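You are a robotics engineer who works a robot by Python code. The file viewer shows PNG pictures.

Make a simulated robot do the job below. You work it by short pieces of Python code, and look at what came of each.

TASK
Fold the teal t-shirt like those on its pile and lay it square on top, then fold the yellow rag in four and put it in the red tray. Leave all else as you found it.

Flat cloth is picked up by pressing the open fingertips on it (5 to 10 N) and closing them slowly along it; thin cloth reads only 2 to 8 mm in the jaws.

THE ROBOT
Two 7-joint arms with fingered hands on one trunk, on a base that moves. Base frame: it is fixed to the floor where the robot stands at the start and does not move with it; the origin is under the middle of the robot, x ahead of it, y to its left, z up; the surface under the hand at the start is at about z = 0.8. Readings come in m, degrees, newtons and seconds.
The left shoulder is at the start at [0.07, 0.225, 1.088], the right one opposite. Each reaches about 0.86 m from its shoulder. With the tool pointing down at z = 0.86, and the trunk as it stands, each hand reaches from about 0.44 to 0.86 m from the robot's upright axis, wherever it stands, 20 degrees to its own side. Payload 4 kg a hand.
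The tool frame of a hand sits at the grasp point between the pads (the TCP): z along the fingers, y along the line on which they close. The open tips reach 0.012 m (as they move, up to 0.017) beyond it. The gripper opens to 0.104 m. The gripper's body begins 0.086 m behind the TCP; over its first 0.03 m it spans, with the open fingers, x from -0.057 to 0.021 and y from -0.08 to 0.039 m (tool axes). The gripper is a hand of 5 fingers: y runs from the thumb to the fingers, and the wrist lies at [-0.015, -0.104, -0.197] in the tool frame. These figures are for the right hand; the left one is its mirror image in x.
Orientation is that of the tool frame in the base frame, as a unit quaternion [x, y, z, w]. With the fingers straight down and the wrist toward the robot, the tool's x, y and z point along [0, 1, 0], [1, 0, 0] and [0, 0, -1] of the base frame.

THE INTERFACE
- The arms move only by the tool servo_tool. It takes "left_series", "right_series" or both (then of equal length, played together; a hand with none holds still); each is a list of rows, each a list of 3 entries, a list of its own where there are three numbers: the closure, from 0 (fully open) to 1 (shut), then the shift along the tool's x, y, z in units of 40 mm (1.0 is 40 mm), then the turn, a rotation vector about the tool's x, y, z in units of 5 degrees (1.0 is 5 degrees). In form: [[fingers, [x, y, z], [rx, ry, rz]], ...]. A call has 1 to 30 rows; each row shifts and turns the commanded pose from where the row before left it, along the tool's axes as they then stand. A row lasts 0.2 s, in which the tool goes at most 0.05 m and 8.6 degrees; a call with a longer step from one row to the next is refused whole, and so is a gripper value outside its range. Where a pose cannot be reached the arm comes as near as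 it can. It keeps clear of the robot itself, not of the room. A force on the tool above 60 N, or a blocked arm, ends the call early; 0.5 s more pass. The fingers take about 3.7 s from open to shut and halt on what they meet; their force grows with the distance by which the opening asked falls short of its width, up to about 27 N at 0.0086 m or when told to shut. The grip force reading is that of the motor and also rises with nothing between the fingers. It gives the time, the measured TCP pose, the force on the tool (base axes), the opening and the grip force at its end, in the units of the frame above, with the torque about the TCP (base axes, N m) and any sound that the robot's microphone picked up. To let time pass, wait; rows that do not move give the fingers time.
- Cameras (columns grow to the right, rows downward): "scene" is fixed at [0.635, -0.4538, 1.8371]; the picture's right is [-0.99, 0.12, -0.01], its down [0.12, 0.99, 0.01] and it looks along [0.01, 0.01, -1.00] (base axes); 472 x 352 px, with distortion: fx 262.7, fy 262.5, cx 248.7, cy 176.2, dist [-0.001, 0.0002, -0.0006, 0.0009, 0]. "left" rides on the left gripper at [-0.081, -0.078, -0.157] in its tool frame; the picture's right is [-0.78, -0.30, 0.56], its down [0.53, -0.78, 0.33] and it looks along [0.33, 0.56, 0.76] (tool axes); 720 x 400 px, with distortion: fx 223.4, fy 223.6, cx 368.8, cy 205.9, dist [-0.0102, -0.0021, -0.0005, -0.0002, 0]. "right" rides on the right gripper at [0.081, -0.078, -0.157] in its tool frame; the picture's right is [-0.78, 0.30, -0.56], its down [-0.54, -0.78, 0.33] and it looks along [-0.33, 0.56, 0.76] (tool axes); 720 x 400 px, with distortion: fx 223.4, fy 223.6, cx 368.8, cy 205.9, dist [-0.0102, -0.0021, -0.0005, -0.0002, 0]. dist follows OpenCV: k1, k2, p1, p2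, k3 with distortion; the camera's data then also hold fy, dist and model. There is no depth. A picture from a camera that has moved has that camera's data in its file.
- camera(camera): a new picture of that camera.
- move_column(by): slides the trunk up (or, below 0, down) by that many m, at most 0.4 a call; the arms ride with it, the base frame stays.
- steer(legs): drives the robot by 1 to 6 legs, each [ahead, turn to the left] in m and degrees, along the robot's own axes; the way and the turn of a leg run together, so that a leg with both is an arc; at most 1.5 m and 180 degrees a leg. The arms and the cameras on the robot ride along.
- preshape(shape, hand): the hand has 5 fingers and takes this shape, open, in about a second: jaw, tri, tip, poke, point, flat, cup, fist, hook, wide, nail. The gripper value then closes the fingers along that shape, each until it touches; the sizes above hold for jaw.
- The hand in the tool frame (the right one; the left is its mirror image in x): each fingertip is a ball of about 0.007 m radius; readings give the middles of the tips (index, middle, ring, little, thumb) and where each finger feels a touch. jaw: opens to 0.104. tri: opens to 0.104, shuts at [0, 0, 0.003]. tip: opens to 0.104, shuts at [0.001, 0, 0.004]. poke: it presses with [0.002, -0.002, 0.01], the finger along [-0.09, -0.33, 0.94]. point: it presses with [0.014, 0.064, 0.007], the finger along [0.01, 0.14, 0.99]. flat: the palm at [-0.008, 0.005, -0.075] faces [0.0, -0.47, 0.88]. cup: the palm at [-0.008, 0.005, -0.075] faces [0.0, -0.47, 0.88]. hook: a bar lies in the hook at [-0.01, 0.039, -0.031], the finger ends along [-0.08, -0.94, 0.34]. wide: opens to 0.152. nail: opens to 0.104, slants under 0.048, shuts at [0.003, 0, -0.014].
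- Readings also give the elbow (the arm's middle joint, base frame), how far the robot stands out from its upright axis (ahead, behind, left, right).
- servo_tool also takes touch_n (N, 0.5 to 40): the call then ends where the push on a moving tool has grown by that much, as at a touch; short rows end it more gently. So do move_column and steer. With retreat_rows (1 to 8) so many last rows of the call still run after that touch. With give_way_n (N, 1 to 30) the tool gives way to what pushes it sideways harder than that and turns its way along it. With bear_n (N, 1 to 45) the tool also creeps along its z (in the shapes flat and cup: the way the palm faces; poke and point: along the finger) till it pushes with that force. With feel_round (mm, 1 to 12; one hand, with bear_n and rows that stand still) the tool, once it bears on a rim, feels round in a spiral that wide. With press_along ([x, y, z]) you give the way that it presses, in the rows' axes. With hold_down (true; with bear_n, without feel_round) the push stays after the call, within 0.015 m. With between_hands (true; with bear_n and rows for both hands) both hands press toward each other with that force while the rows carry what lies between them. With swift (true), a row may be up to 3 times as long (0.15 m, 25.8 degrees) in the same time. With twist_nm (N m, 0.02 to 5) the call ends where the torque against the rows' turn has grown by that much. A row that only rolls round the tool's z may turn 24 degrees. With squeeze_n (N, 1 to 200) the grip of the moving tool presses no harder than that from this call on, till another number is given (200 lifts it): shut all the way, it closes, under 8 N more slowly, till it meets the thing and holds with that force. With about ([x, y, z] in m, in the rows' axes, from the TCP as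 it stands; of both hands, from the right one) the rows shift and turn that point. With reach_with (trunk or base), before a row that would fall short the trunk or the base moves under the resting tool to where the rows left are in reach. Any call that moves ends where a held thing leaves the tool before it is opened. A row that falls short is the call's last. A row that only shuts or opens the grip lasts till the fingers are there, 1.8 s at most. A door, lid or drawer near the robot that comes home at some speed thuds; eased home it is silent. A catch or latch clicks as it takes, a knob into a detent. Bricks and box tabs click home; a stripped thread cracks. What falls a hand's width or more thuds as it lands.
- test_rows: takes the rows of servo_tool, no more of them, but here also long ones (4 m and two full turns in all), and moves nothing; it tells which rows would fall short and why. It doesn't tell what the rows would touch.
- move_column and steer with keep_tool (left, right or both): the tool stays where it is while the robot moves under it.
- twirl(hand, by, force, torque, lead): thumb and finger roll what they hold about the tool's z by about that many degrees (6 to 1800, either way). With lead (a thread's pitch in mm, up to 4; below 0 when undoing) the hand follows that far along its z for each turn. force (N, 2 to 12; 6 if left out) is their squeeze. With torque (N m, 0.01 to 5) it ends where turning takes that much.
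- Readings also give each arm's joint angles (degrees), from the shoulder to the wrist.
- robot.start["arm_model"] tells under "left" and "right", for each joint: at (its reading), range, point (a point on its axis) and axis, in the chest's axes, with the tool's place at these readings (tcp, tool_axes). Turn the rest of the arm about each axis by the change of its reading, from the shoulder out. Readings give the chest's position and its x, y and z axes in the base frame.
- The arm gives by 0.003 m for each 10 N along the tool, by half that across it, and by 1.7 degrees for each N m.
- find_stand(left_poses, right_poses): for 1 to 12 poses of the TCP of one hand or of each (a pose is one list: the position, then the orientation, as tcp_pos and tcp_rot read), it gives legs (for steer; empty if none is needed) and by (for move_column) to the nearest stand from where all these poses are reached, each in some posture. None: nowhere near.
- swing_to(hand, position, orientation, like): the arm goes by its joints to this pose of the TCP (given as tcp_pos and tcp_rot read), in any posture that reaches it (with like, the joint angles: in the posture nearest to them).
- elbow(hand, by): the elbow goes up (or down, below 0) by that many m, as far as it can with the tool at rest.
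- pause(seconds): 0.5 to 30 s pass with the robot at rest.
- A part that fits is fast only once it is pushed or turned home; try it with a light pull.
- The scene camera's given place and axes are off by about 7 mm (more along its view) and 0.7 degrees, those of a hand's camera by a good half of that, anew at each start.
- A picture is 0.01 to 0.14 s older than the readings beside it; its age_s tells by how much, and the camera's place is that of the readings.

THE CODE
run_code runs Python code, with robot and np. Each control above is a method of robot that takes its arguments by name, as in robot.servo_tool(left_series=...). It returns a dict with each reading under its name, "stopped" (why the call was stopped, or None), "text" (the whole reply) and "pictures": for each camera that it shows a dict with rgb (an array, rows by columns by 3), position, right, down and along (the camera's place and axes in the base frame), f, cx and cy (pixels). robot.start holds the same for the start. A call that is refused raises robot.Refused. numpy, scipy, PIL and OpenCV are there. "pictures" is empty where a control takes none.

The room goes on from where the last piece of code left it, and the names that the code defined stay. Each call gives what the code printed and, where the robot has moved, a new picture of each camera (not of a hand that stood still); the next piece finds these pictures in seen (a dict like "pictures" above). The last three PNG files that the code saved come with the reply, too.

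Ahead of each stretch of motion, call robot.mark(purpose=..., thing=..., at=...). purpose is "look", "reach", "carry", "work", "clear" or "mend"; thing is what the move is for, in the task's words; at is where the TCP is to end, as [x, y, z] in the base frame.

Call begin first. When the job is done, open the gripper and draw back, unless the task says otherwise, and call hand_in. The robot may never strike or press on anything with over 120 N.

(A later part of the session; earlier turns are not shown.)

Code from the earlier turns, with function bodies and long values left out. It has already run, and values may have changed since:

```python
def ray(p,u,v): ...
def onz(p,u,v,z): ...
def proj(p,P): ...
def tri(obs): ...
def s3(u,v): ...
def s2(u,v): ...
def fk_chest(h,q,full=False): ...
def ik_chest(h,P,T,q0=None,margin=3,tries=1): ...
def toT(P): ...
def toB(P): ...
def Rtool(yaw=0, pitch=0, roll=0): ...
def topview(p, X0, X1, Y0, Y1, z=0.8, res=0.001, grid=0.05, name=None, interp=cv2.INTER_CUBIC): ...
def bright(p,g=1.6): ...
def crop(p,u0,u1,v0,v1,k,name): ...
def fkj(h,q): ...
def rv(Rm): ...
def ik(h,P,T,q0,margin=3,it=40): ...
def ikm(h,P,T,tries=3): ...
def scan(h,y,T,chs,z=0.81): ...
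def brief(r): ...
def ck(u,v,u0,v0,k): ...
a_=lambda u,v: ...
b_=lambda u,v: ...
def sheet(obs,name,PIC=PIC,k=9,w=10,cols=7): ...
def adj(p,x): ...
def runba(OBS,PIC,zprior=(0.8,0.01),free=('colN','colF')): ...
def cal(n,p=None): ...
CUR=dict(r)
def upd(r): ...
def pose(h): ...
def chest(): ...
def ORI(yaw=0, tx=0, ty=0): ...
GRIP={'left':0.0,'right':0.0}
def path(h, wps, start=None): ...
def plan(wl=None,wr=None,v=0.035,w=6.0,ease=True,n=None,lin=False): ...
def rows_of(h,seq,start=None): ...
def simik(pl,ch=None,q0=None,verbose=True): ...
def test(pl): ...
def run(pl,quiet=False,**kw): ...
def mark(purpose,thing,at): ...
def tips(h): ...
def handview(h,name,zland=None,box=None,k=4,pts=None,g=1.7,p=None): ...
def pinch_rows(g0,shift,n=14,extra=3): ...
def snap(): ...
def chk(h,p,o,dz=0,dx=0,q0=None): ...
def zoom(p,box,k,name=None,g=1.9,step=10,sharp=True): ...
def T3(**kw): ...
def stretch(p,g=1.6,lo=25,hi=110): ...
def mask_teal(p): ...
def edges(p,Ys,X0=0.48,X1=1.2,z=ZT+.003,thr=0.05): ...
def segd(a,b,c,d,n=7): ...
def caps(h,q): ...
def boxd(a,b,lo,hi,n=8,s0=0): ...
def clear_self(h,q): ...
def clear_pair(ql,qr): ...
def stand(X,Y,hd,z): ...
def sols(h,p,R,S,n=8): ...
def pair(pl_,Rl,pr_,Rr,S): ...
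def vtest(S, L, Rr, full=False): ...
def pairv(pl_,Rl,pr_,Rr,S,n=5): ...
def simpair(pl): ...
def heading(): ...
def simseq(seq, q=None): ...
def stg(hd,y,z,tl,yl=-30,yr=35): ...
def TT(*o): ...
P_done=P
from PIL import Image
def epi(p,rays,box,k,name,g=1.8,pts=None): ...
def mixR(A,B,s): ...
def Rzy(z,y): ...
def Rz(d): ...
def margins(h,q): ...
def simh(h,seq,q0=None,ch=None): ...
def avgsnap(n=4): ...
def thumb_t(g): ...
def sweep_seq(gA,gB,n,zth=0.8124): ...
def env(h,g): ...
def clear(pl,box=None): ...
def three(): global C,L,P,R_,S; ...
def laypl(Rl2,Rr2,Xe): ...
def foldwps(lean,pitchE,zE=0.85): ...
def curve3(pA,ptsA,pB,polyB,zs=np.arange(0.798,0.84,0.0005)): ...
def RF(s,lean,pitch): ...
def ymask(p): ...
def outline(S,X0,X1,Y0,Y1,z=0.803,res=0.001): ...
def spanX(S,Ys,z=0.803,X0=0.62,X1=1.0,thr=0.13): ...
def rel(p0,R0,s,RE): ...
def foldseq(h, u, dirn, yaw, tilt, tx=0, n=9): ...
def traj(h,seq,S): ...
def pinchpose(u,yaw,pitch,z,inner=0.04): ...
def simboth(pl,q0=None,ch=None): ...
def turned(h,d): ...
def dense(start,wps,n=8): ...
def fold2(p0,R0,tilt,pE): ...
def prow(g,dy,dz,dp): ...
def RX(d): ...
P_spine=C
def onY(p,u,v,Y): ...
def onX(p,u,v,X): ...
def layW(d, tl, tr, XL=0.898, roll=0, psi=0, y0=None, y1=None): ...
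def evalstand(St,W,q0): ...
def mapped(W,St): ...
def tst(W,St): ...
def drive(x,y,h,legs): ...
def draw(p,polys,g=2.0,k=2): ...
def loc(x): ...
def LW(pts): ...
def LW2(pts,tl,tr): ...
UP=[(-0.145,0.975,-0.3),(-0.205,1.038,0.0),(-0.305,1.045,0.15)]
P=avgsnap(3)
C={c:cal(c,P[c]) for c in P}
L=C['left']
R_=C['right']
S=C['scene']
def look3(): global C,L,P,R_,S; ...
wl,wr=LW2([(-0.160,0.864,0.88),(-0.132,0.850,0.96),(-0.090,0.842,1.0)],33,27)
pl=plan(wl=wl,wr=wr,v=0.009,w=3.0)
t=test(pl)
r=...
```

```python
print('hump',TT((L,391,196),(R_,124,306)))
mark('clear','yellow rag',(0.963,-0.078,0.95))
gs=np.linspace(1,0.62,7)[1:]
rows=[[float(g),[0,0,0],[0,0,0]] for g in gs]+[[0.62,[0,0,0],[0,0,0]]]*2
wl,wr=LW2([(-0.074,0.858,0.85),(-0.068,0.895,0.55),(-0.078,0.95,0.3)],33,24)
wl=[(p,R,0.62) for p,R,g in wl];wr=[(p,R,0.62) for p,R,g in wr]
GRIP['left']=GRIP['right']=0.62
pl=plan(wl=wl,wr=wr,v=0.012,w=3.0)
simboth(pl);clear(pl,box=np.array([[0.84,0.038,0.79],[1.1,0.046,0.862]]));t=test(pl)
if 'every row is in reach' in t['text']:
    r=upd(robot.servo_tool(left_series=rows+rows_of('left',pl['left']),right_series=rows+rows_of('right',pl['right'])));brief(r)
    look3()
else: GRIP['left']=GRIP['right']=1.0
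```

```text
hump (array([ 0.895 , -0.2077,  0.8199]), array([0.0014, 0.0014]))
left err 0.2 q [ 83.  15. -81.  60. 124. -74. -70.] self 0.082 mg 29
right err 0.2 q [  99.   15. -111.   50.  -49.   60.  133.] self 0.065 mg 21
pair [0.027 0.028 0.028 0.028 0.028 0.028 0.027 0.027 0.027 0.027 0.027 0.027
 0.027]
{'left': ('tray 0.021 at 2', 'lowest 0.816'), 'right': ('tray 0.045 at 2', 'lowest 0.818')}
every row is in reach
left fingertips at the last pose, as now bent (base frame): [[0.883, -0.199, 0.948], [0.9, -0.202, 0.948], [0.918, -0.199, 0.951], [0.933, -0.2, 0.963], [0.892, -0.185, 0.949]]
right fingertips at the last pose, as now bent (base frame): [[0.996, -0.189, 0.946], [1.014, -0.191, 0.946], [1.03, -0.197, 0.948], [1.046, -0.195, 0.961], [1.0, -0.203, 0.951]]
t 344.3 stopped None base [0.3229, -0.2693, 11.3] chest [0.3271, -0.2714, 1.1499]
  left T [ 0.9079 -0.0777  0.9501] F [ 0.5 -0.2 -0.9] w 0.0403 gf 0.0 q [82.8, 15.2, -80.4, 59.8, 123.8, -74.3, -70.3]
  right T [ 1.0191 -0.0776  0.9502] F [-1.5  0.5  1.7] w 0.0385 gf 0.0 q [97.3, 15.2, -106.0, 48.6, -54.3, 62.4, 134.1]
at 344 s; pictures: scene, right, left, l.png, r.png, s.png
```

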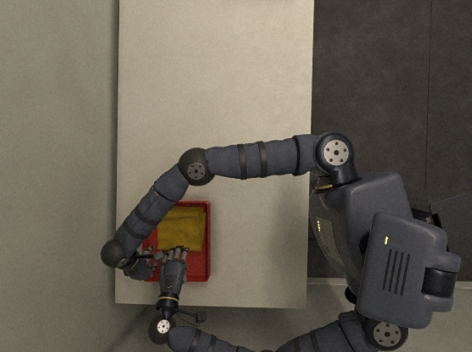

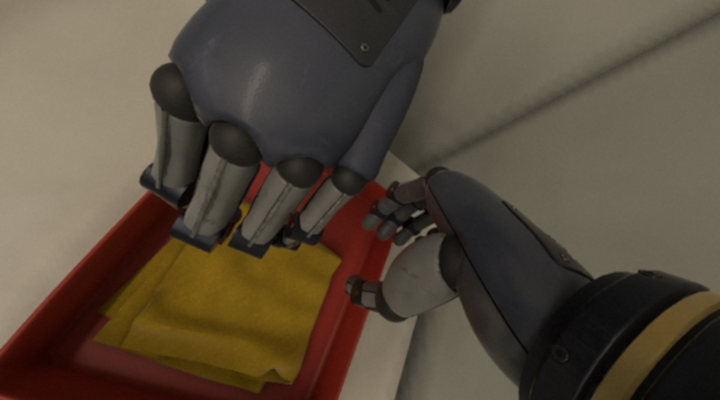

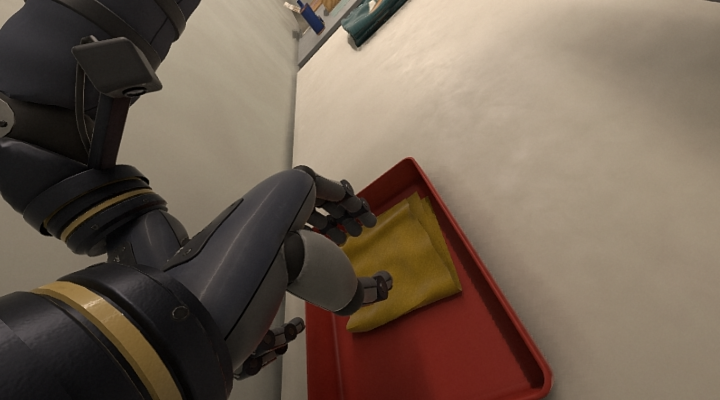

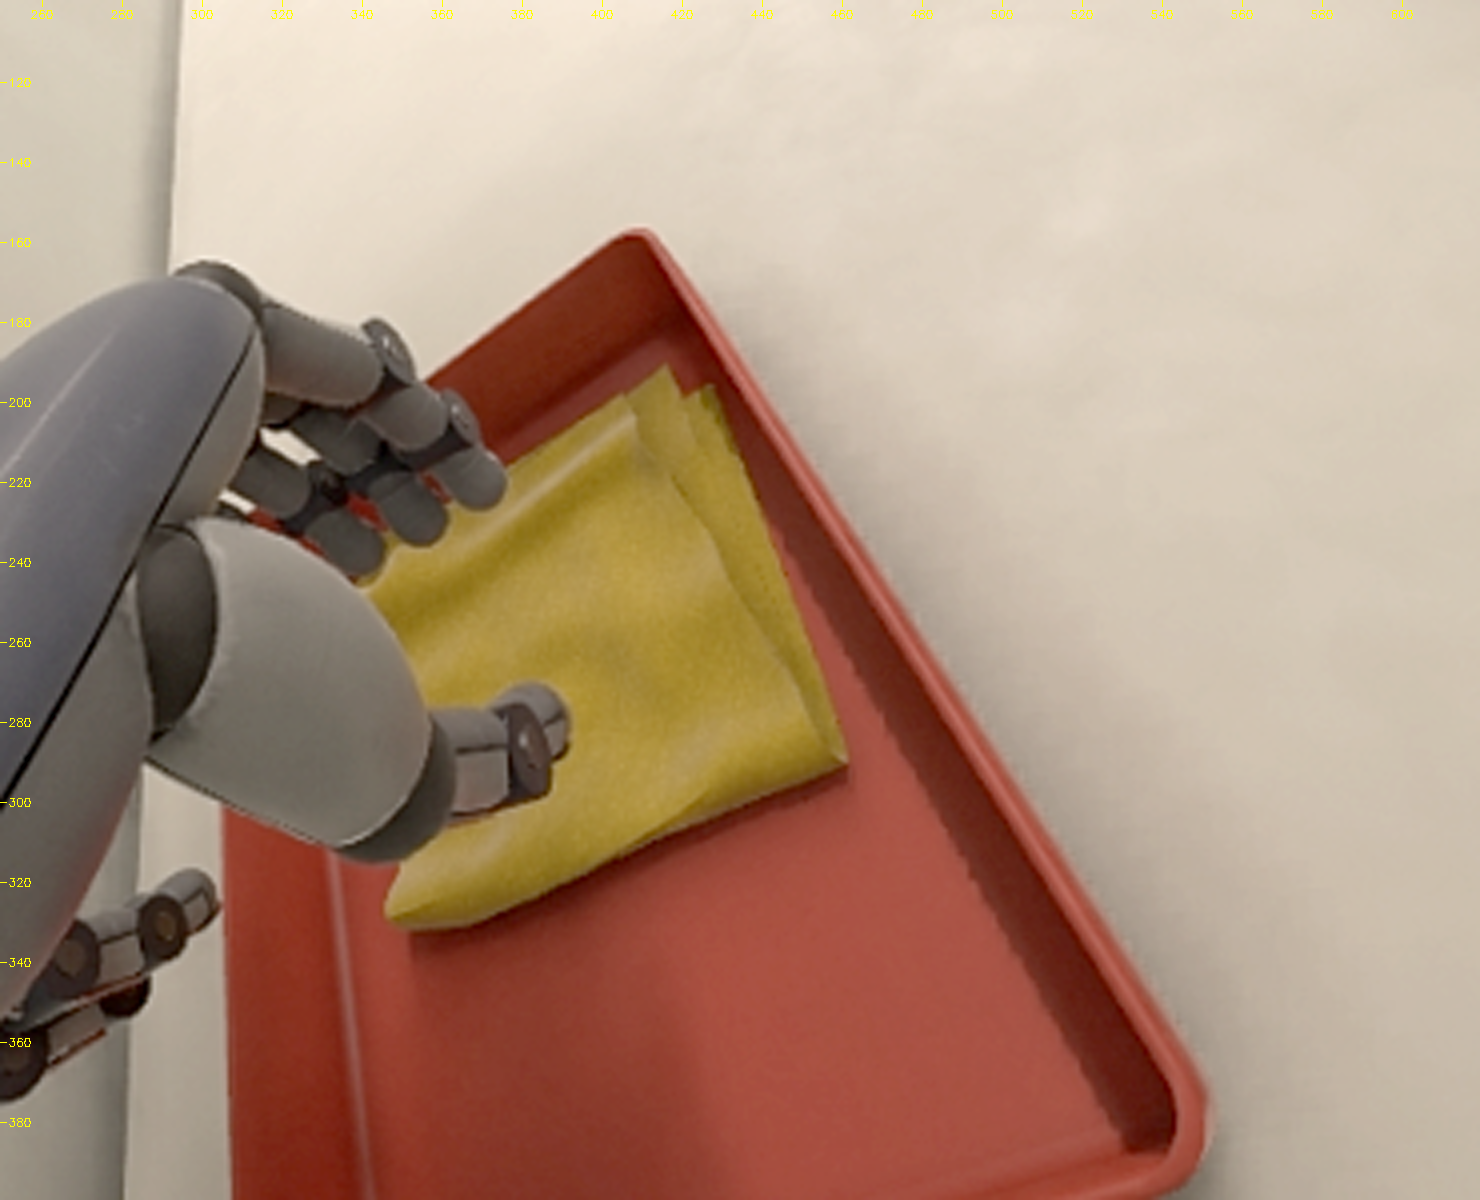

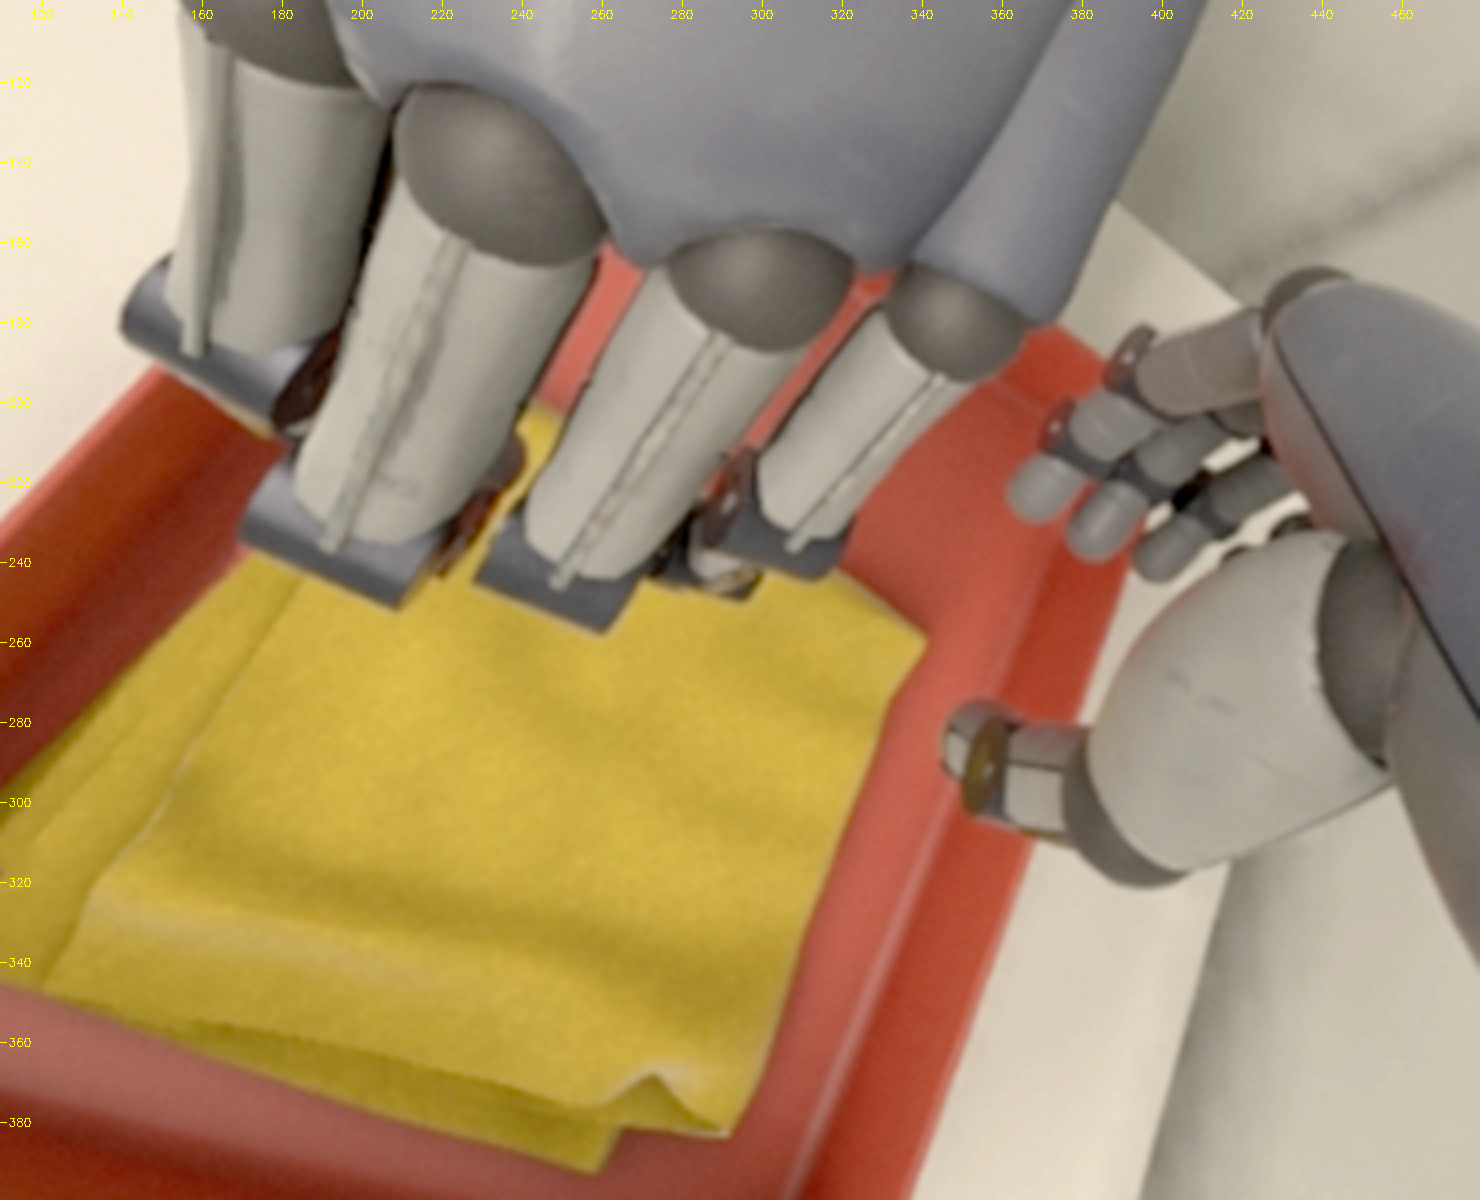

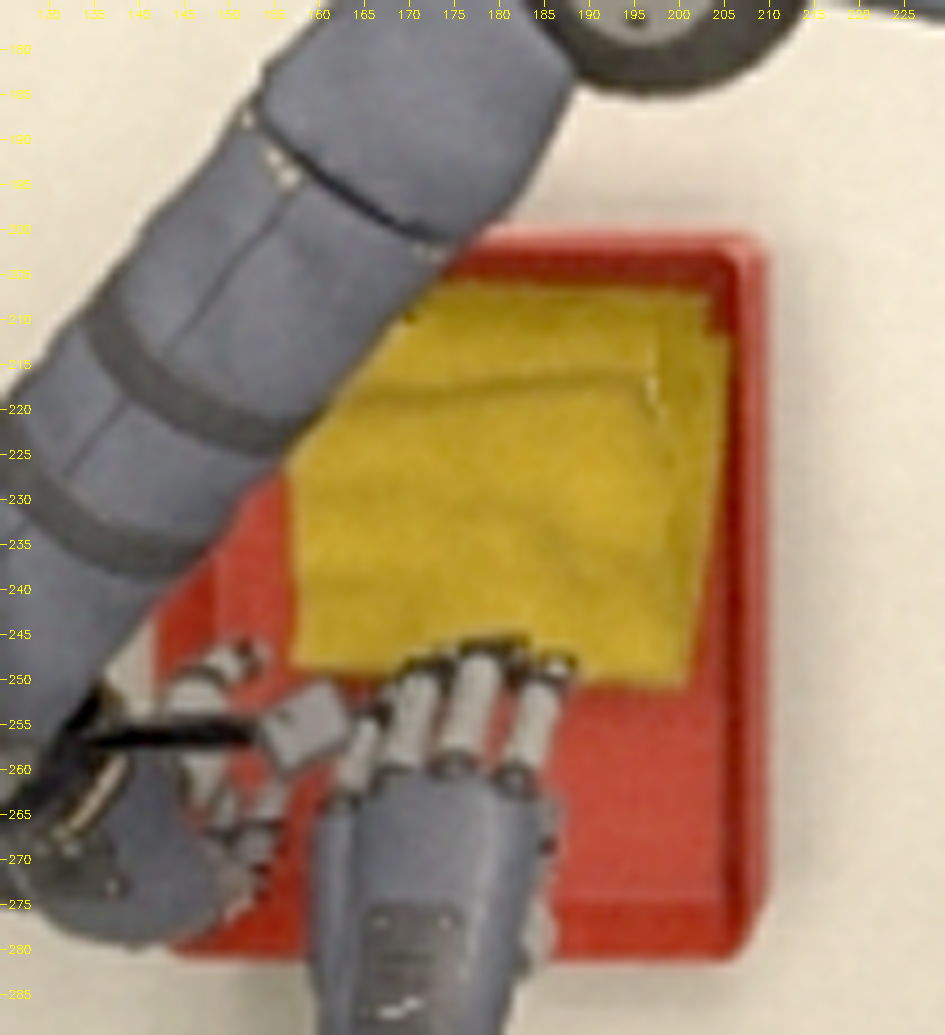

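```python
pts={'top corner':((L,406,198),(R_,120.5,347)),'mid corners':((L,416.5,190.5),(S,203.3,207.3)),'bottom corner':((L,427.5,195.5),(S,206,212)),
 'spine near':((L,461.5,290),(S,200.8,251)),'spine far':((L,346,328),(R_,341,261)),'hump':((L,408.5,203),(R_,132.5,322))}
for k,v in pts.items(): print(k,TT(*v))
print('far top',toT(onz(R_,292,383,0.81)),'far bottom',toT(onz(R_,259,392,0.807)),'peak',[toT(onz(R_,274,368,z)) for z in (0.81,0.82,0.83)])
print('bottom corner on floor',toT(onz(L,427.5,195.5,0.806)),'mid',toT(onz(L,416.5,190.5,0.808)))
zoom(L,(330,480,180,340),8,'l.png',g=2.2,step=10)
zoom(R_,(80,360,230,400),5,'r.png',g=2.4,step=20);
```

```text
top corner (array([ 0.897 , -0.2298,  0.806 ]), array([0.0003, 0.0003]))
mid corners (array([ 0.8746, -0.2301,  0.8072]), array([0., 0.]))
bottom corner (array([ 0.8638, -0.2113,  0.8032]), array([0.0006, 0.0006]))
spine near (array([ 0.8816, -0.0578,  0.8058]), array([0.0001, 0.0001]))
spine far (array([ 1.0496, -0.0693,  0.823 ]), array([0.0002, 0.0002]))
hump (array([ 0.8938, -0.2067,  0.8181]), array([0.0004, 0.0004]))
far top [ 1.0625 -0.2151  0.81  ] far bottom [ 1.0327 -0.2319  0.807 ] peak [array([ 1.0351, -0.2071,  0.81  ]), array([ 1.0319, -0.2047,  0.82  ]), array([ 1.0287, -0.2022,  0.83  ])]
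bottom corner on floor [ 0.8629 -0.2089  0.806 ] mid [ 0.8745 -0.2294  0.808 ]
at 344 s; pictures: l.png, r.png
```

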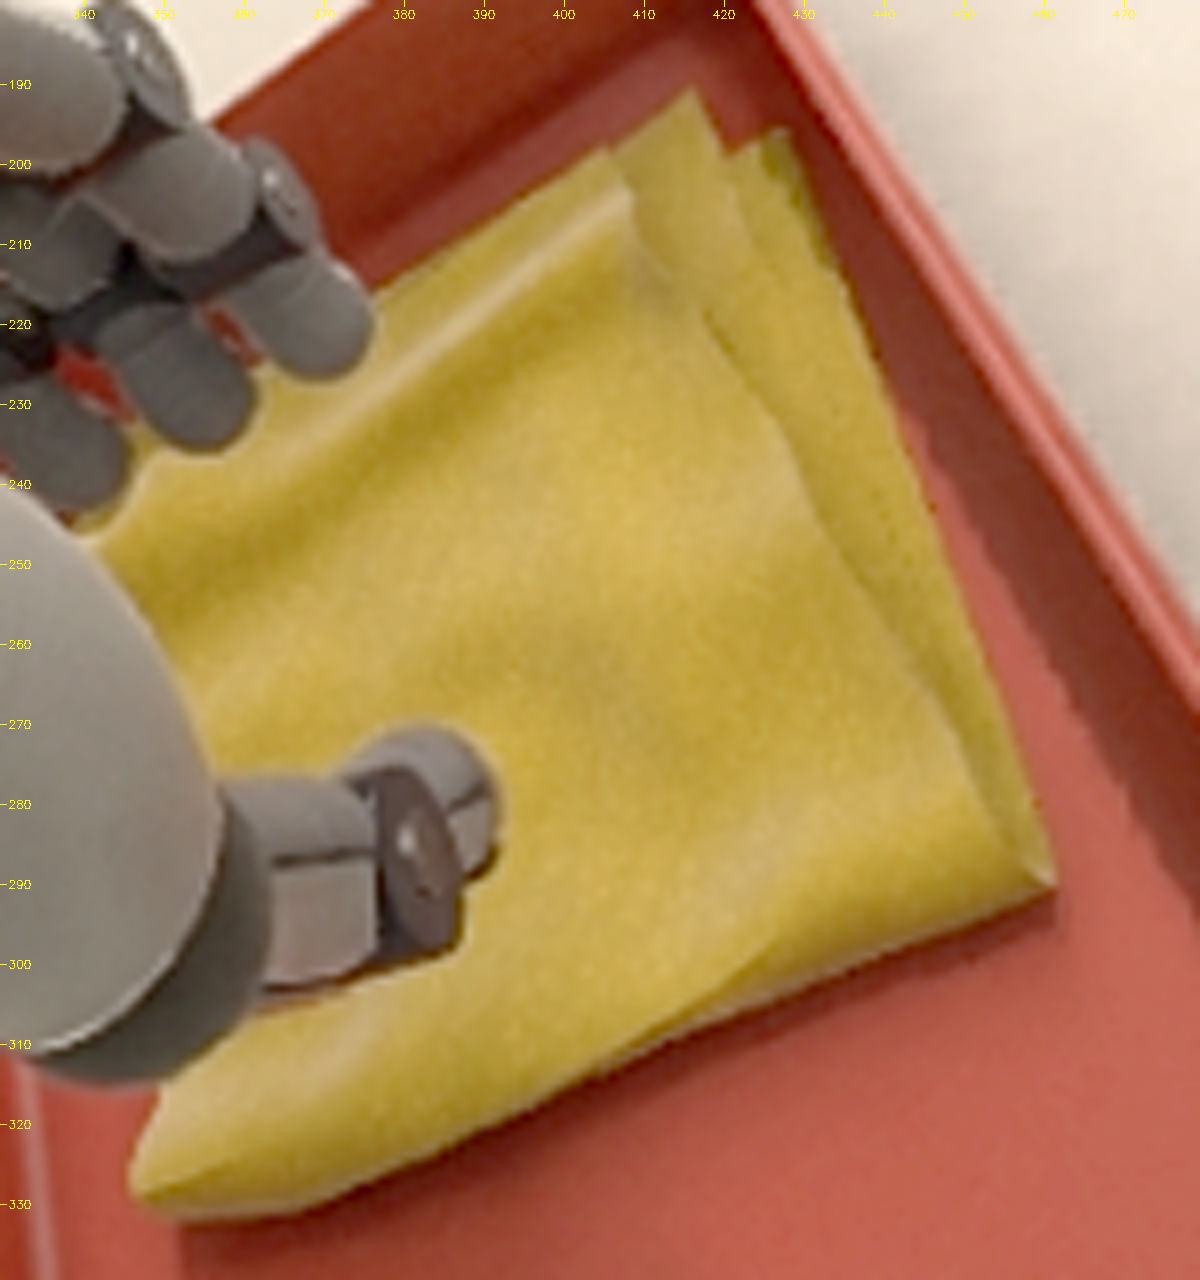

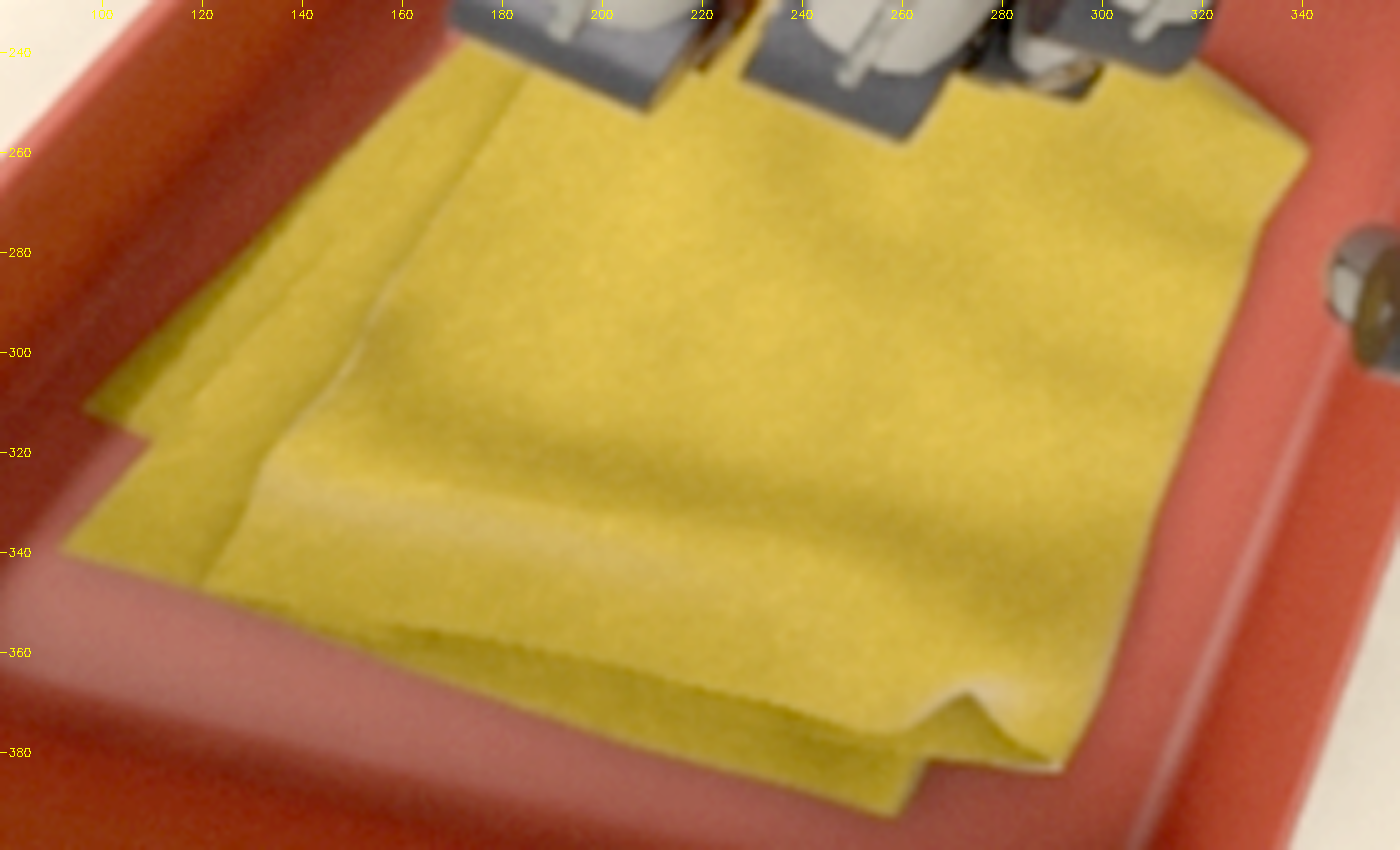

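```python
wl=[((0.87,-0.065,0.995),Rtool(-80,8),0.55),((0.78,-0.07,1.03),Rtool(-55,12),0.28),((0.715,-0.09,1.035),Rtool(-30,15),0.0)]
wr=[((1.0,-0.135,0.995),Rtool(85,3),0.55),((0.905,-0.285,1.03),Rtool(62,10),0.28),((0.79,-0.385,1.035),Rtool(40,15),0.0)]
pl=plan(wl=wl,wr=wr,v=0.03,w=6.0);print(len(pl['left']))
simboth(pl);clear(pl)
c0,Rc0=chest()
for h in pl:
    q=np.array(CUR[h+'_joint angles'],float);E=[]
    for p,R,g in pl[h]:
        q,e,pts_=ik(h,Rc0.T@(p-c0),Rc0.T@R,q,margin=1);E.append(Rc0@pts_[3]+c0)
    print(h,np.round(E[::3],2).tolist())
t=test(pl);print(toT(CUR['left_elbow']))
```

```text
17
left err 0.3 q [103.  47. -91. 142.  59. -56.  61.] self 0.087 mg 2
right err 29.5 q [ 24. 134. -33. 143. -50.  10. 167.] self 0.100 mg 1
pair [0.032 0.041 0.057 0.075 0.093 0.112 0.132 0.152 0.171 0.19  0.211 0.231
 0.234 0.245 0.256 0.256 0.252]
{'left': ('tray 0.076 at 0', 'lowest 0.938'), 'right': ('tray 0.078 at 0', 'lowest 0.940')}
left [[0.63, 0.18, 1.12], [0.6, 0.23, 1.14], [0.55, 0.27, 1.16], [0.51, 0.29, 1.18], [0.49, 0.3, 1.2], [0.5, 0.3, 1.2]]
right [[0.82, -0.39, 1.19], [0.81, -0.49, 1.21], [0.77, -0.59, 1.22], [0.69, -0.66, 1.27], [0.59, -0.65, 1.37], [0.51, -0.67, 1.37]]
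right hand would fall short: row 11, 12, 13, 14, 15, 16 (row 11: joint 3, 7 at its end (1 is at the shoulder); short by 0.026 m and 4.0 degrees; the last pose is in reach with the trunk moved by -0.1 m; with reach_with the robot looks for a place from which the rows are in reach)
left fingertips at the last pose, as now bent (base frame): [[0.716, -0.198, 1.038], [0.727, -0.184, 1.038], [0.736, -0.17, 1.041], [0.744, -0.157, 1.054], [0.678, -0.16, 1.025]]
right fingertips at the last pose, as now bent (base frame): [[0.756, -0.458, 1.038], [0.765, -0.472, 1.038], [0.773, -0.486, 1.042], [0.781, -0.5, 1.054], [0.714, -0.492, 1.024]]
[0.6346 0.1736 1.113 ]
at 344 s; pictures: scene
```

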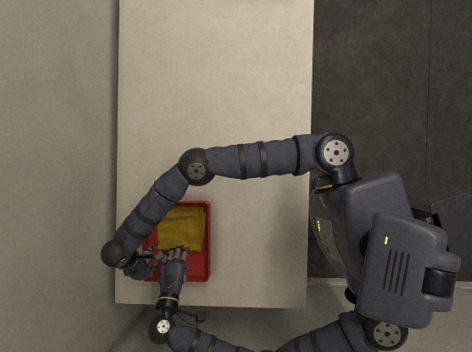

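```python
wl=[((0.885,-0.065,0.99),Rtool(-82,10),0.45),((0.83,-0.05,1.02),Rtool(-62,14),0.0)]
wr=[((1.005,-0.13,0.99),Rtool(86,3),0.45),((0.955,-0.25,1.02),Rtool(70,10),0.0)]
pl=plan(wl=wl,wr=wr,v=0.03,w=6.0);print(len(pl['left']))
simboth(pl);t=test(pl)
if 'every row is in reach' in t['text']:
    back=0.24*np.array([np.cos(np.radians(heading())),np.sin(np.radians(heading())),0])
    mark('clear','yellow rag',np.array(wr[-1][0])-back)
    r=run(pl)
    r=upd(robot.steer(legs=[[-0.24,0.0]]));brief(r)
    P=avgsnap(4);C={c:cal(c,P[c]) for c in P};L=C['left'];R_=C['right'];S=C['scene']
    Image.fromarray(bright(P['left'],1.6)['rgb']).resize((1440,800),Image.LANCZOS).save('l.png')
    Image.fromarray(bright(P['right'],1.8)['rgb']).resize((1440,800),Image.LANCZOS).save('r.png')
    zoom(S,(125,230,185,295),9,'s.png',g=1.6,step=5)
```

```text
13
left err 0.3 q [ 90.  41. -84. 103. 112. -48. -26.] self 0.098 mg 39
right err 0.2 q [ 113.   62. -111.  103.  -66.   41.  161.] self 0.100 mg 11
pair [0.031 0.037 0.048 0.062 0.076 0.092 0.109 0.125 0.142 0.158 0.169 0.176
 0.179]
every row is in reach
left fingertips at the last pose, as now bent (base frame): [[0.821, -0.178, 1.023], [0.837, -0.172, 1.022], [0.853, -0.165, 1.025], [0.866, -0.159, 1.038], [0.809, -0.126, 1.01]]
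right fingertips at the last pose, as now bent (base frame): [[0.924, -0.337, 1.021], [0.939, -0.345, 1.021], [0.953, -0.352, 1.025], [0.967, -0.359, 1.037], [0.904, -0.388, 1.012]]
t 347.4 stopped None base [0.3229, -0.2693, 11.3] chest [0.3271, -0.2714, 1.1488]
  left T [ 0.8295 -0.0502  1.0198] F [-1.   0.4 -0.6] w 0.101 gf 0.1 q [91.6, 41.7, -85.7, 103.0, 112.8, -47.4, -26.4]
  right T [ 0.9542 -0.2505  1.0198] F [-0.3  3.4  0. ] w 0.1003 gf 0.0 q [112.4, 62.2, -110.5, 103.4, -67.0, 41.3, 162.0]
t 349.8 stopped None base [0.0875, -0.3207, 11.5] chest [0.0881, -0.3205, 1.1489]
  left T [ 0.5985 -0.1291  1.0193] F [ 0.6 -0.8 -1.3] w 0.101 gf 0.0 q [91.6, 41.7, -85.6, 102.9, 112.8, -47.4, -26.4]
  right T [ 0.723  -0.3294  1.0194] F [-1.7  1.9  1.2] w 0.1003 gf 0.2 q [112.4, 62.1, -110.5, 103.4, -67.0, 41.4, 161.9]
at 350 s; pictures: scene, right, left, l.png, r.png, s.png
```

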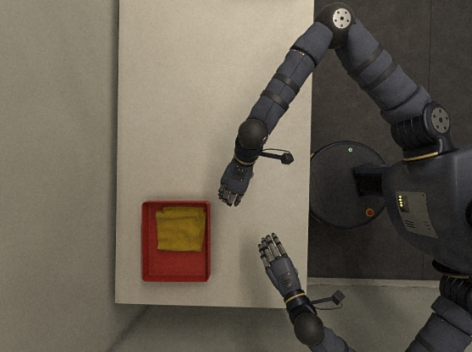

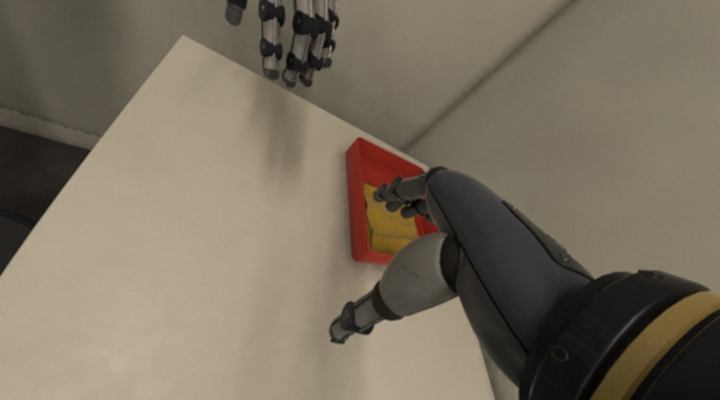

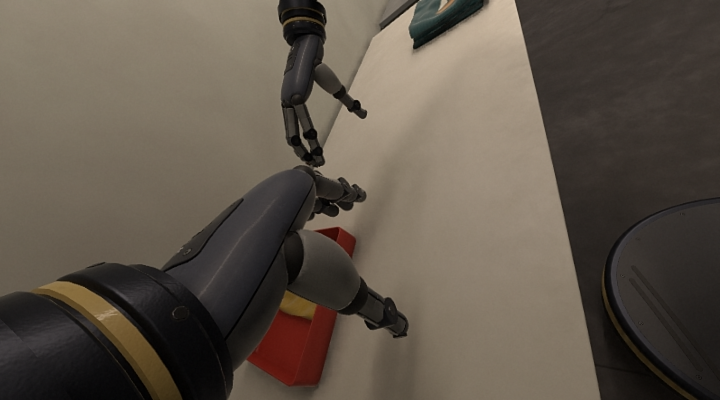

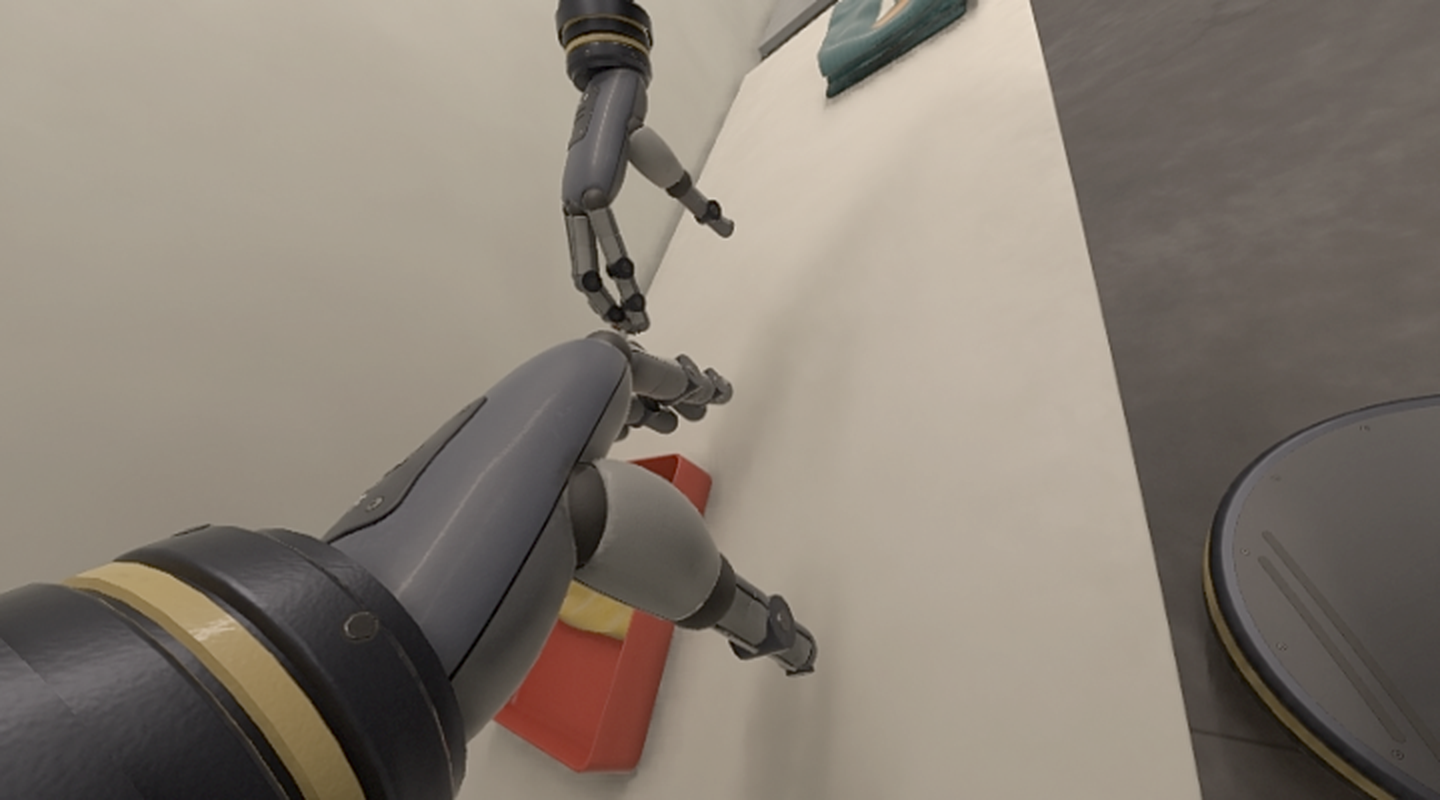

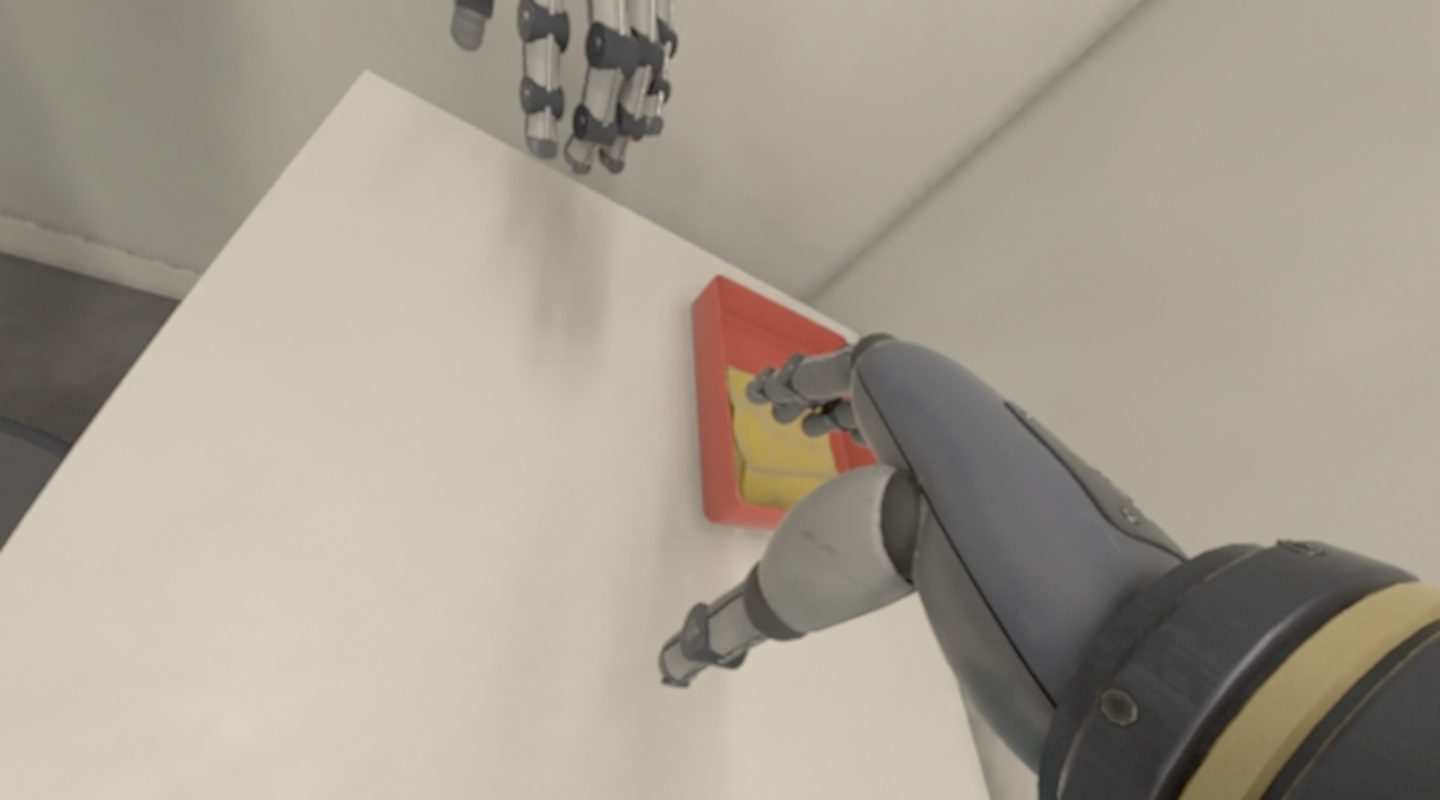

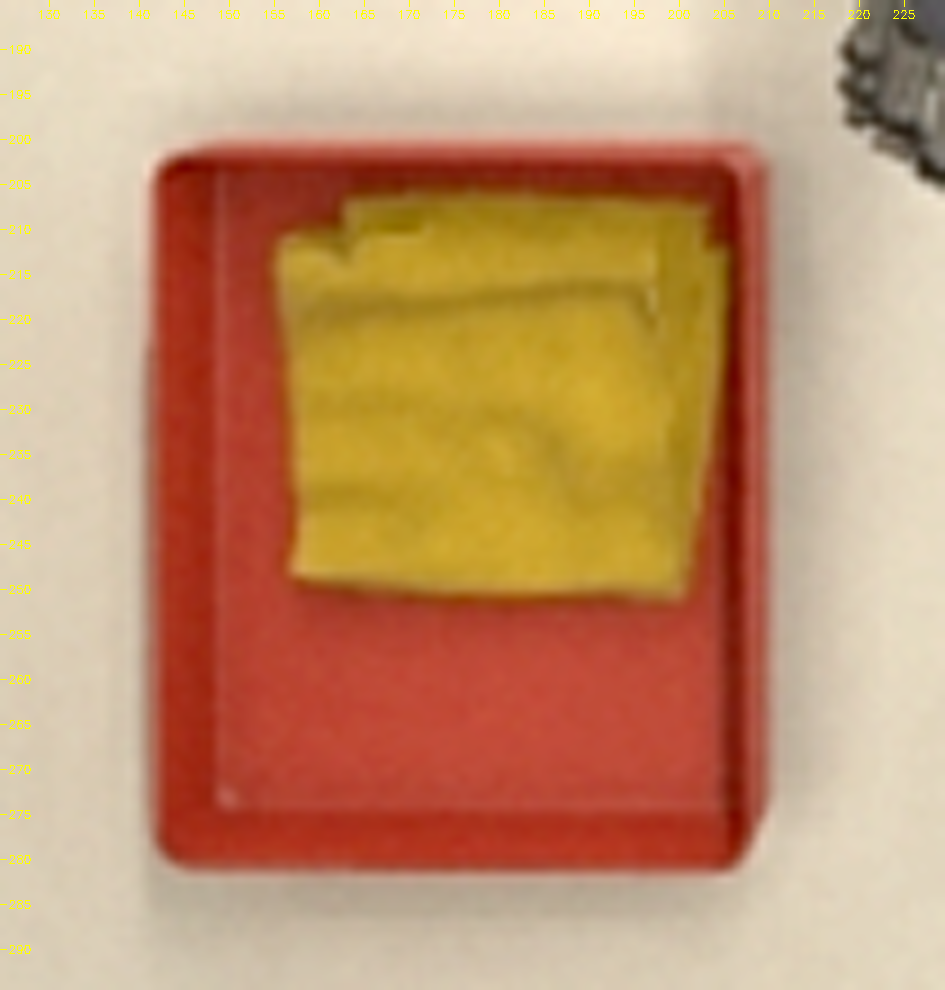

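```python
zoom(L,(385,505,0,65),10,'a.png',g=1.6,step=20)
zoom(P_spine['left'],(285,435,0,115),8,'b.png',g=1.6,step=20)
pile=np.array([[0.535,-1.09,0.80],[0.812,-1.09,0.80],[0.812,-1.43,0.80],[0.535,-1.43,0.80]])
print(proj(L,np.array([toB(x) for x in pile])).round(0))
try:
    Image.fromarray(np.vstack([bright(P_done[c],1.6)['rgb'] for c in ('left','right')])).resize((1080,1200),Image.LANCZOS).save('c.png')
except Exception as e: print(e)
```

```text
[[488.   5.]
 [415.  52.]
 [424.  17.]
 [485. -28.]]
at 350 s; pictures: a.png, b.png, c.png
```

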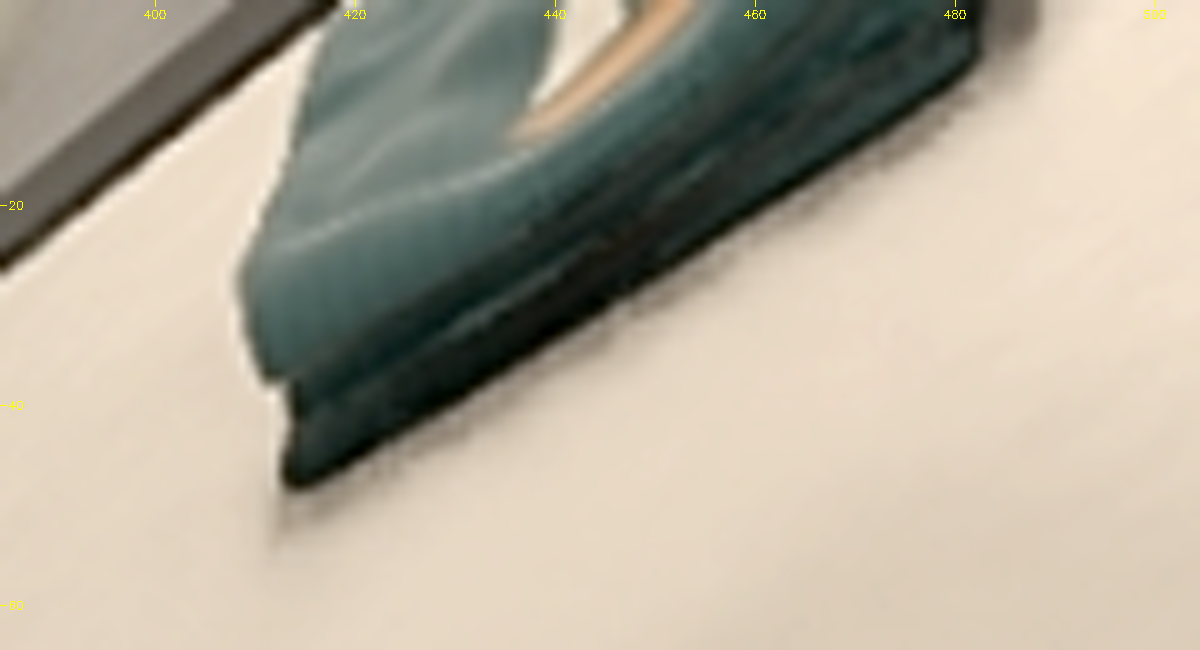

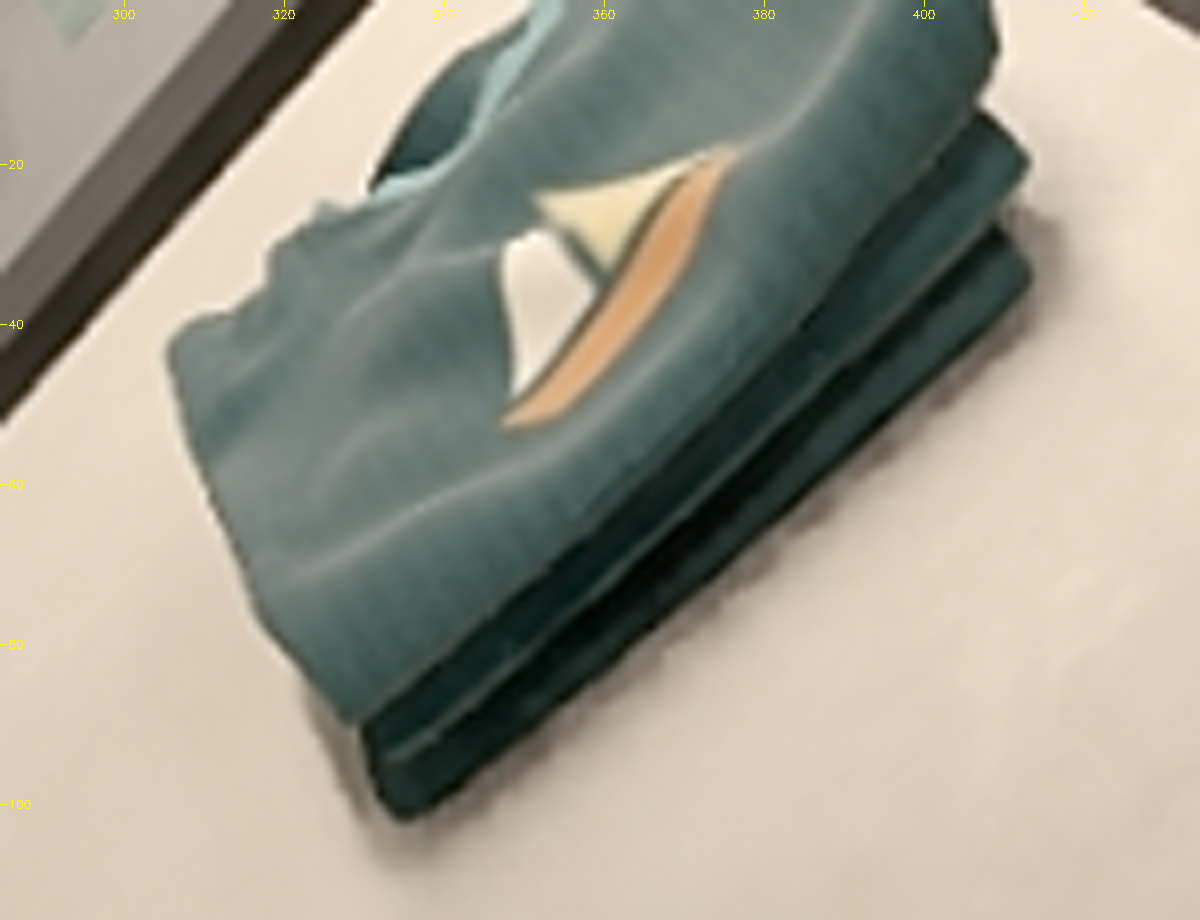

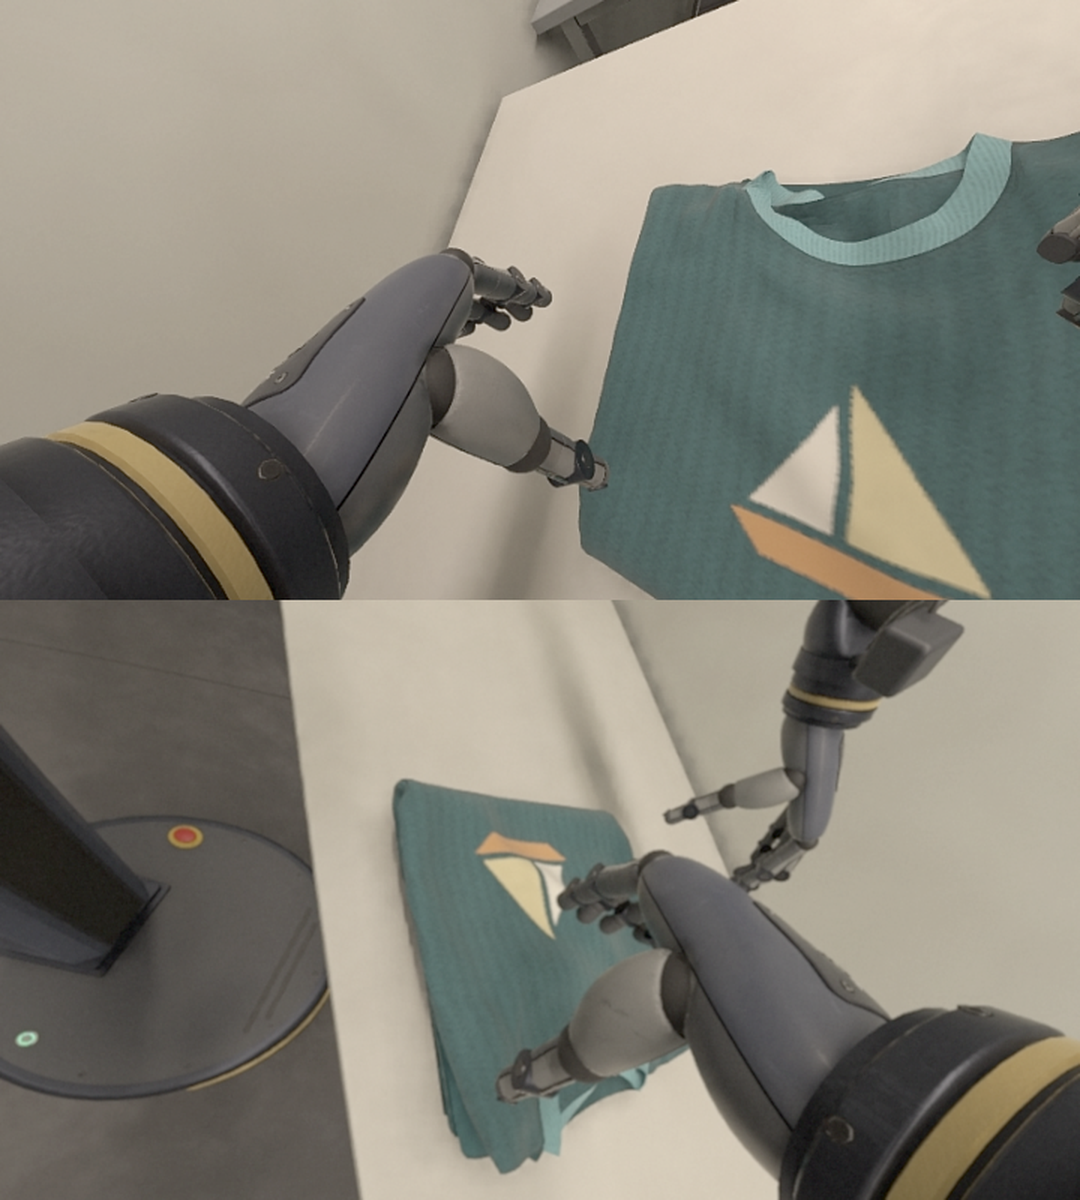

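Request:
hand_in()

```text
Handed in.
```

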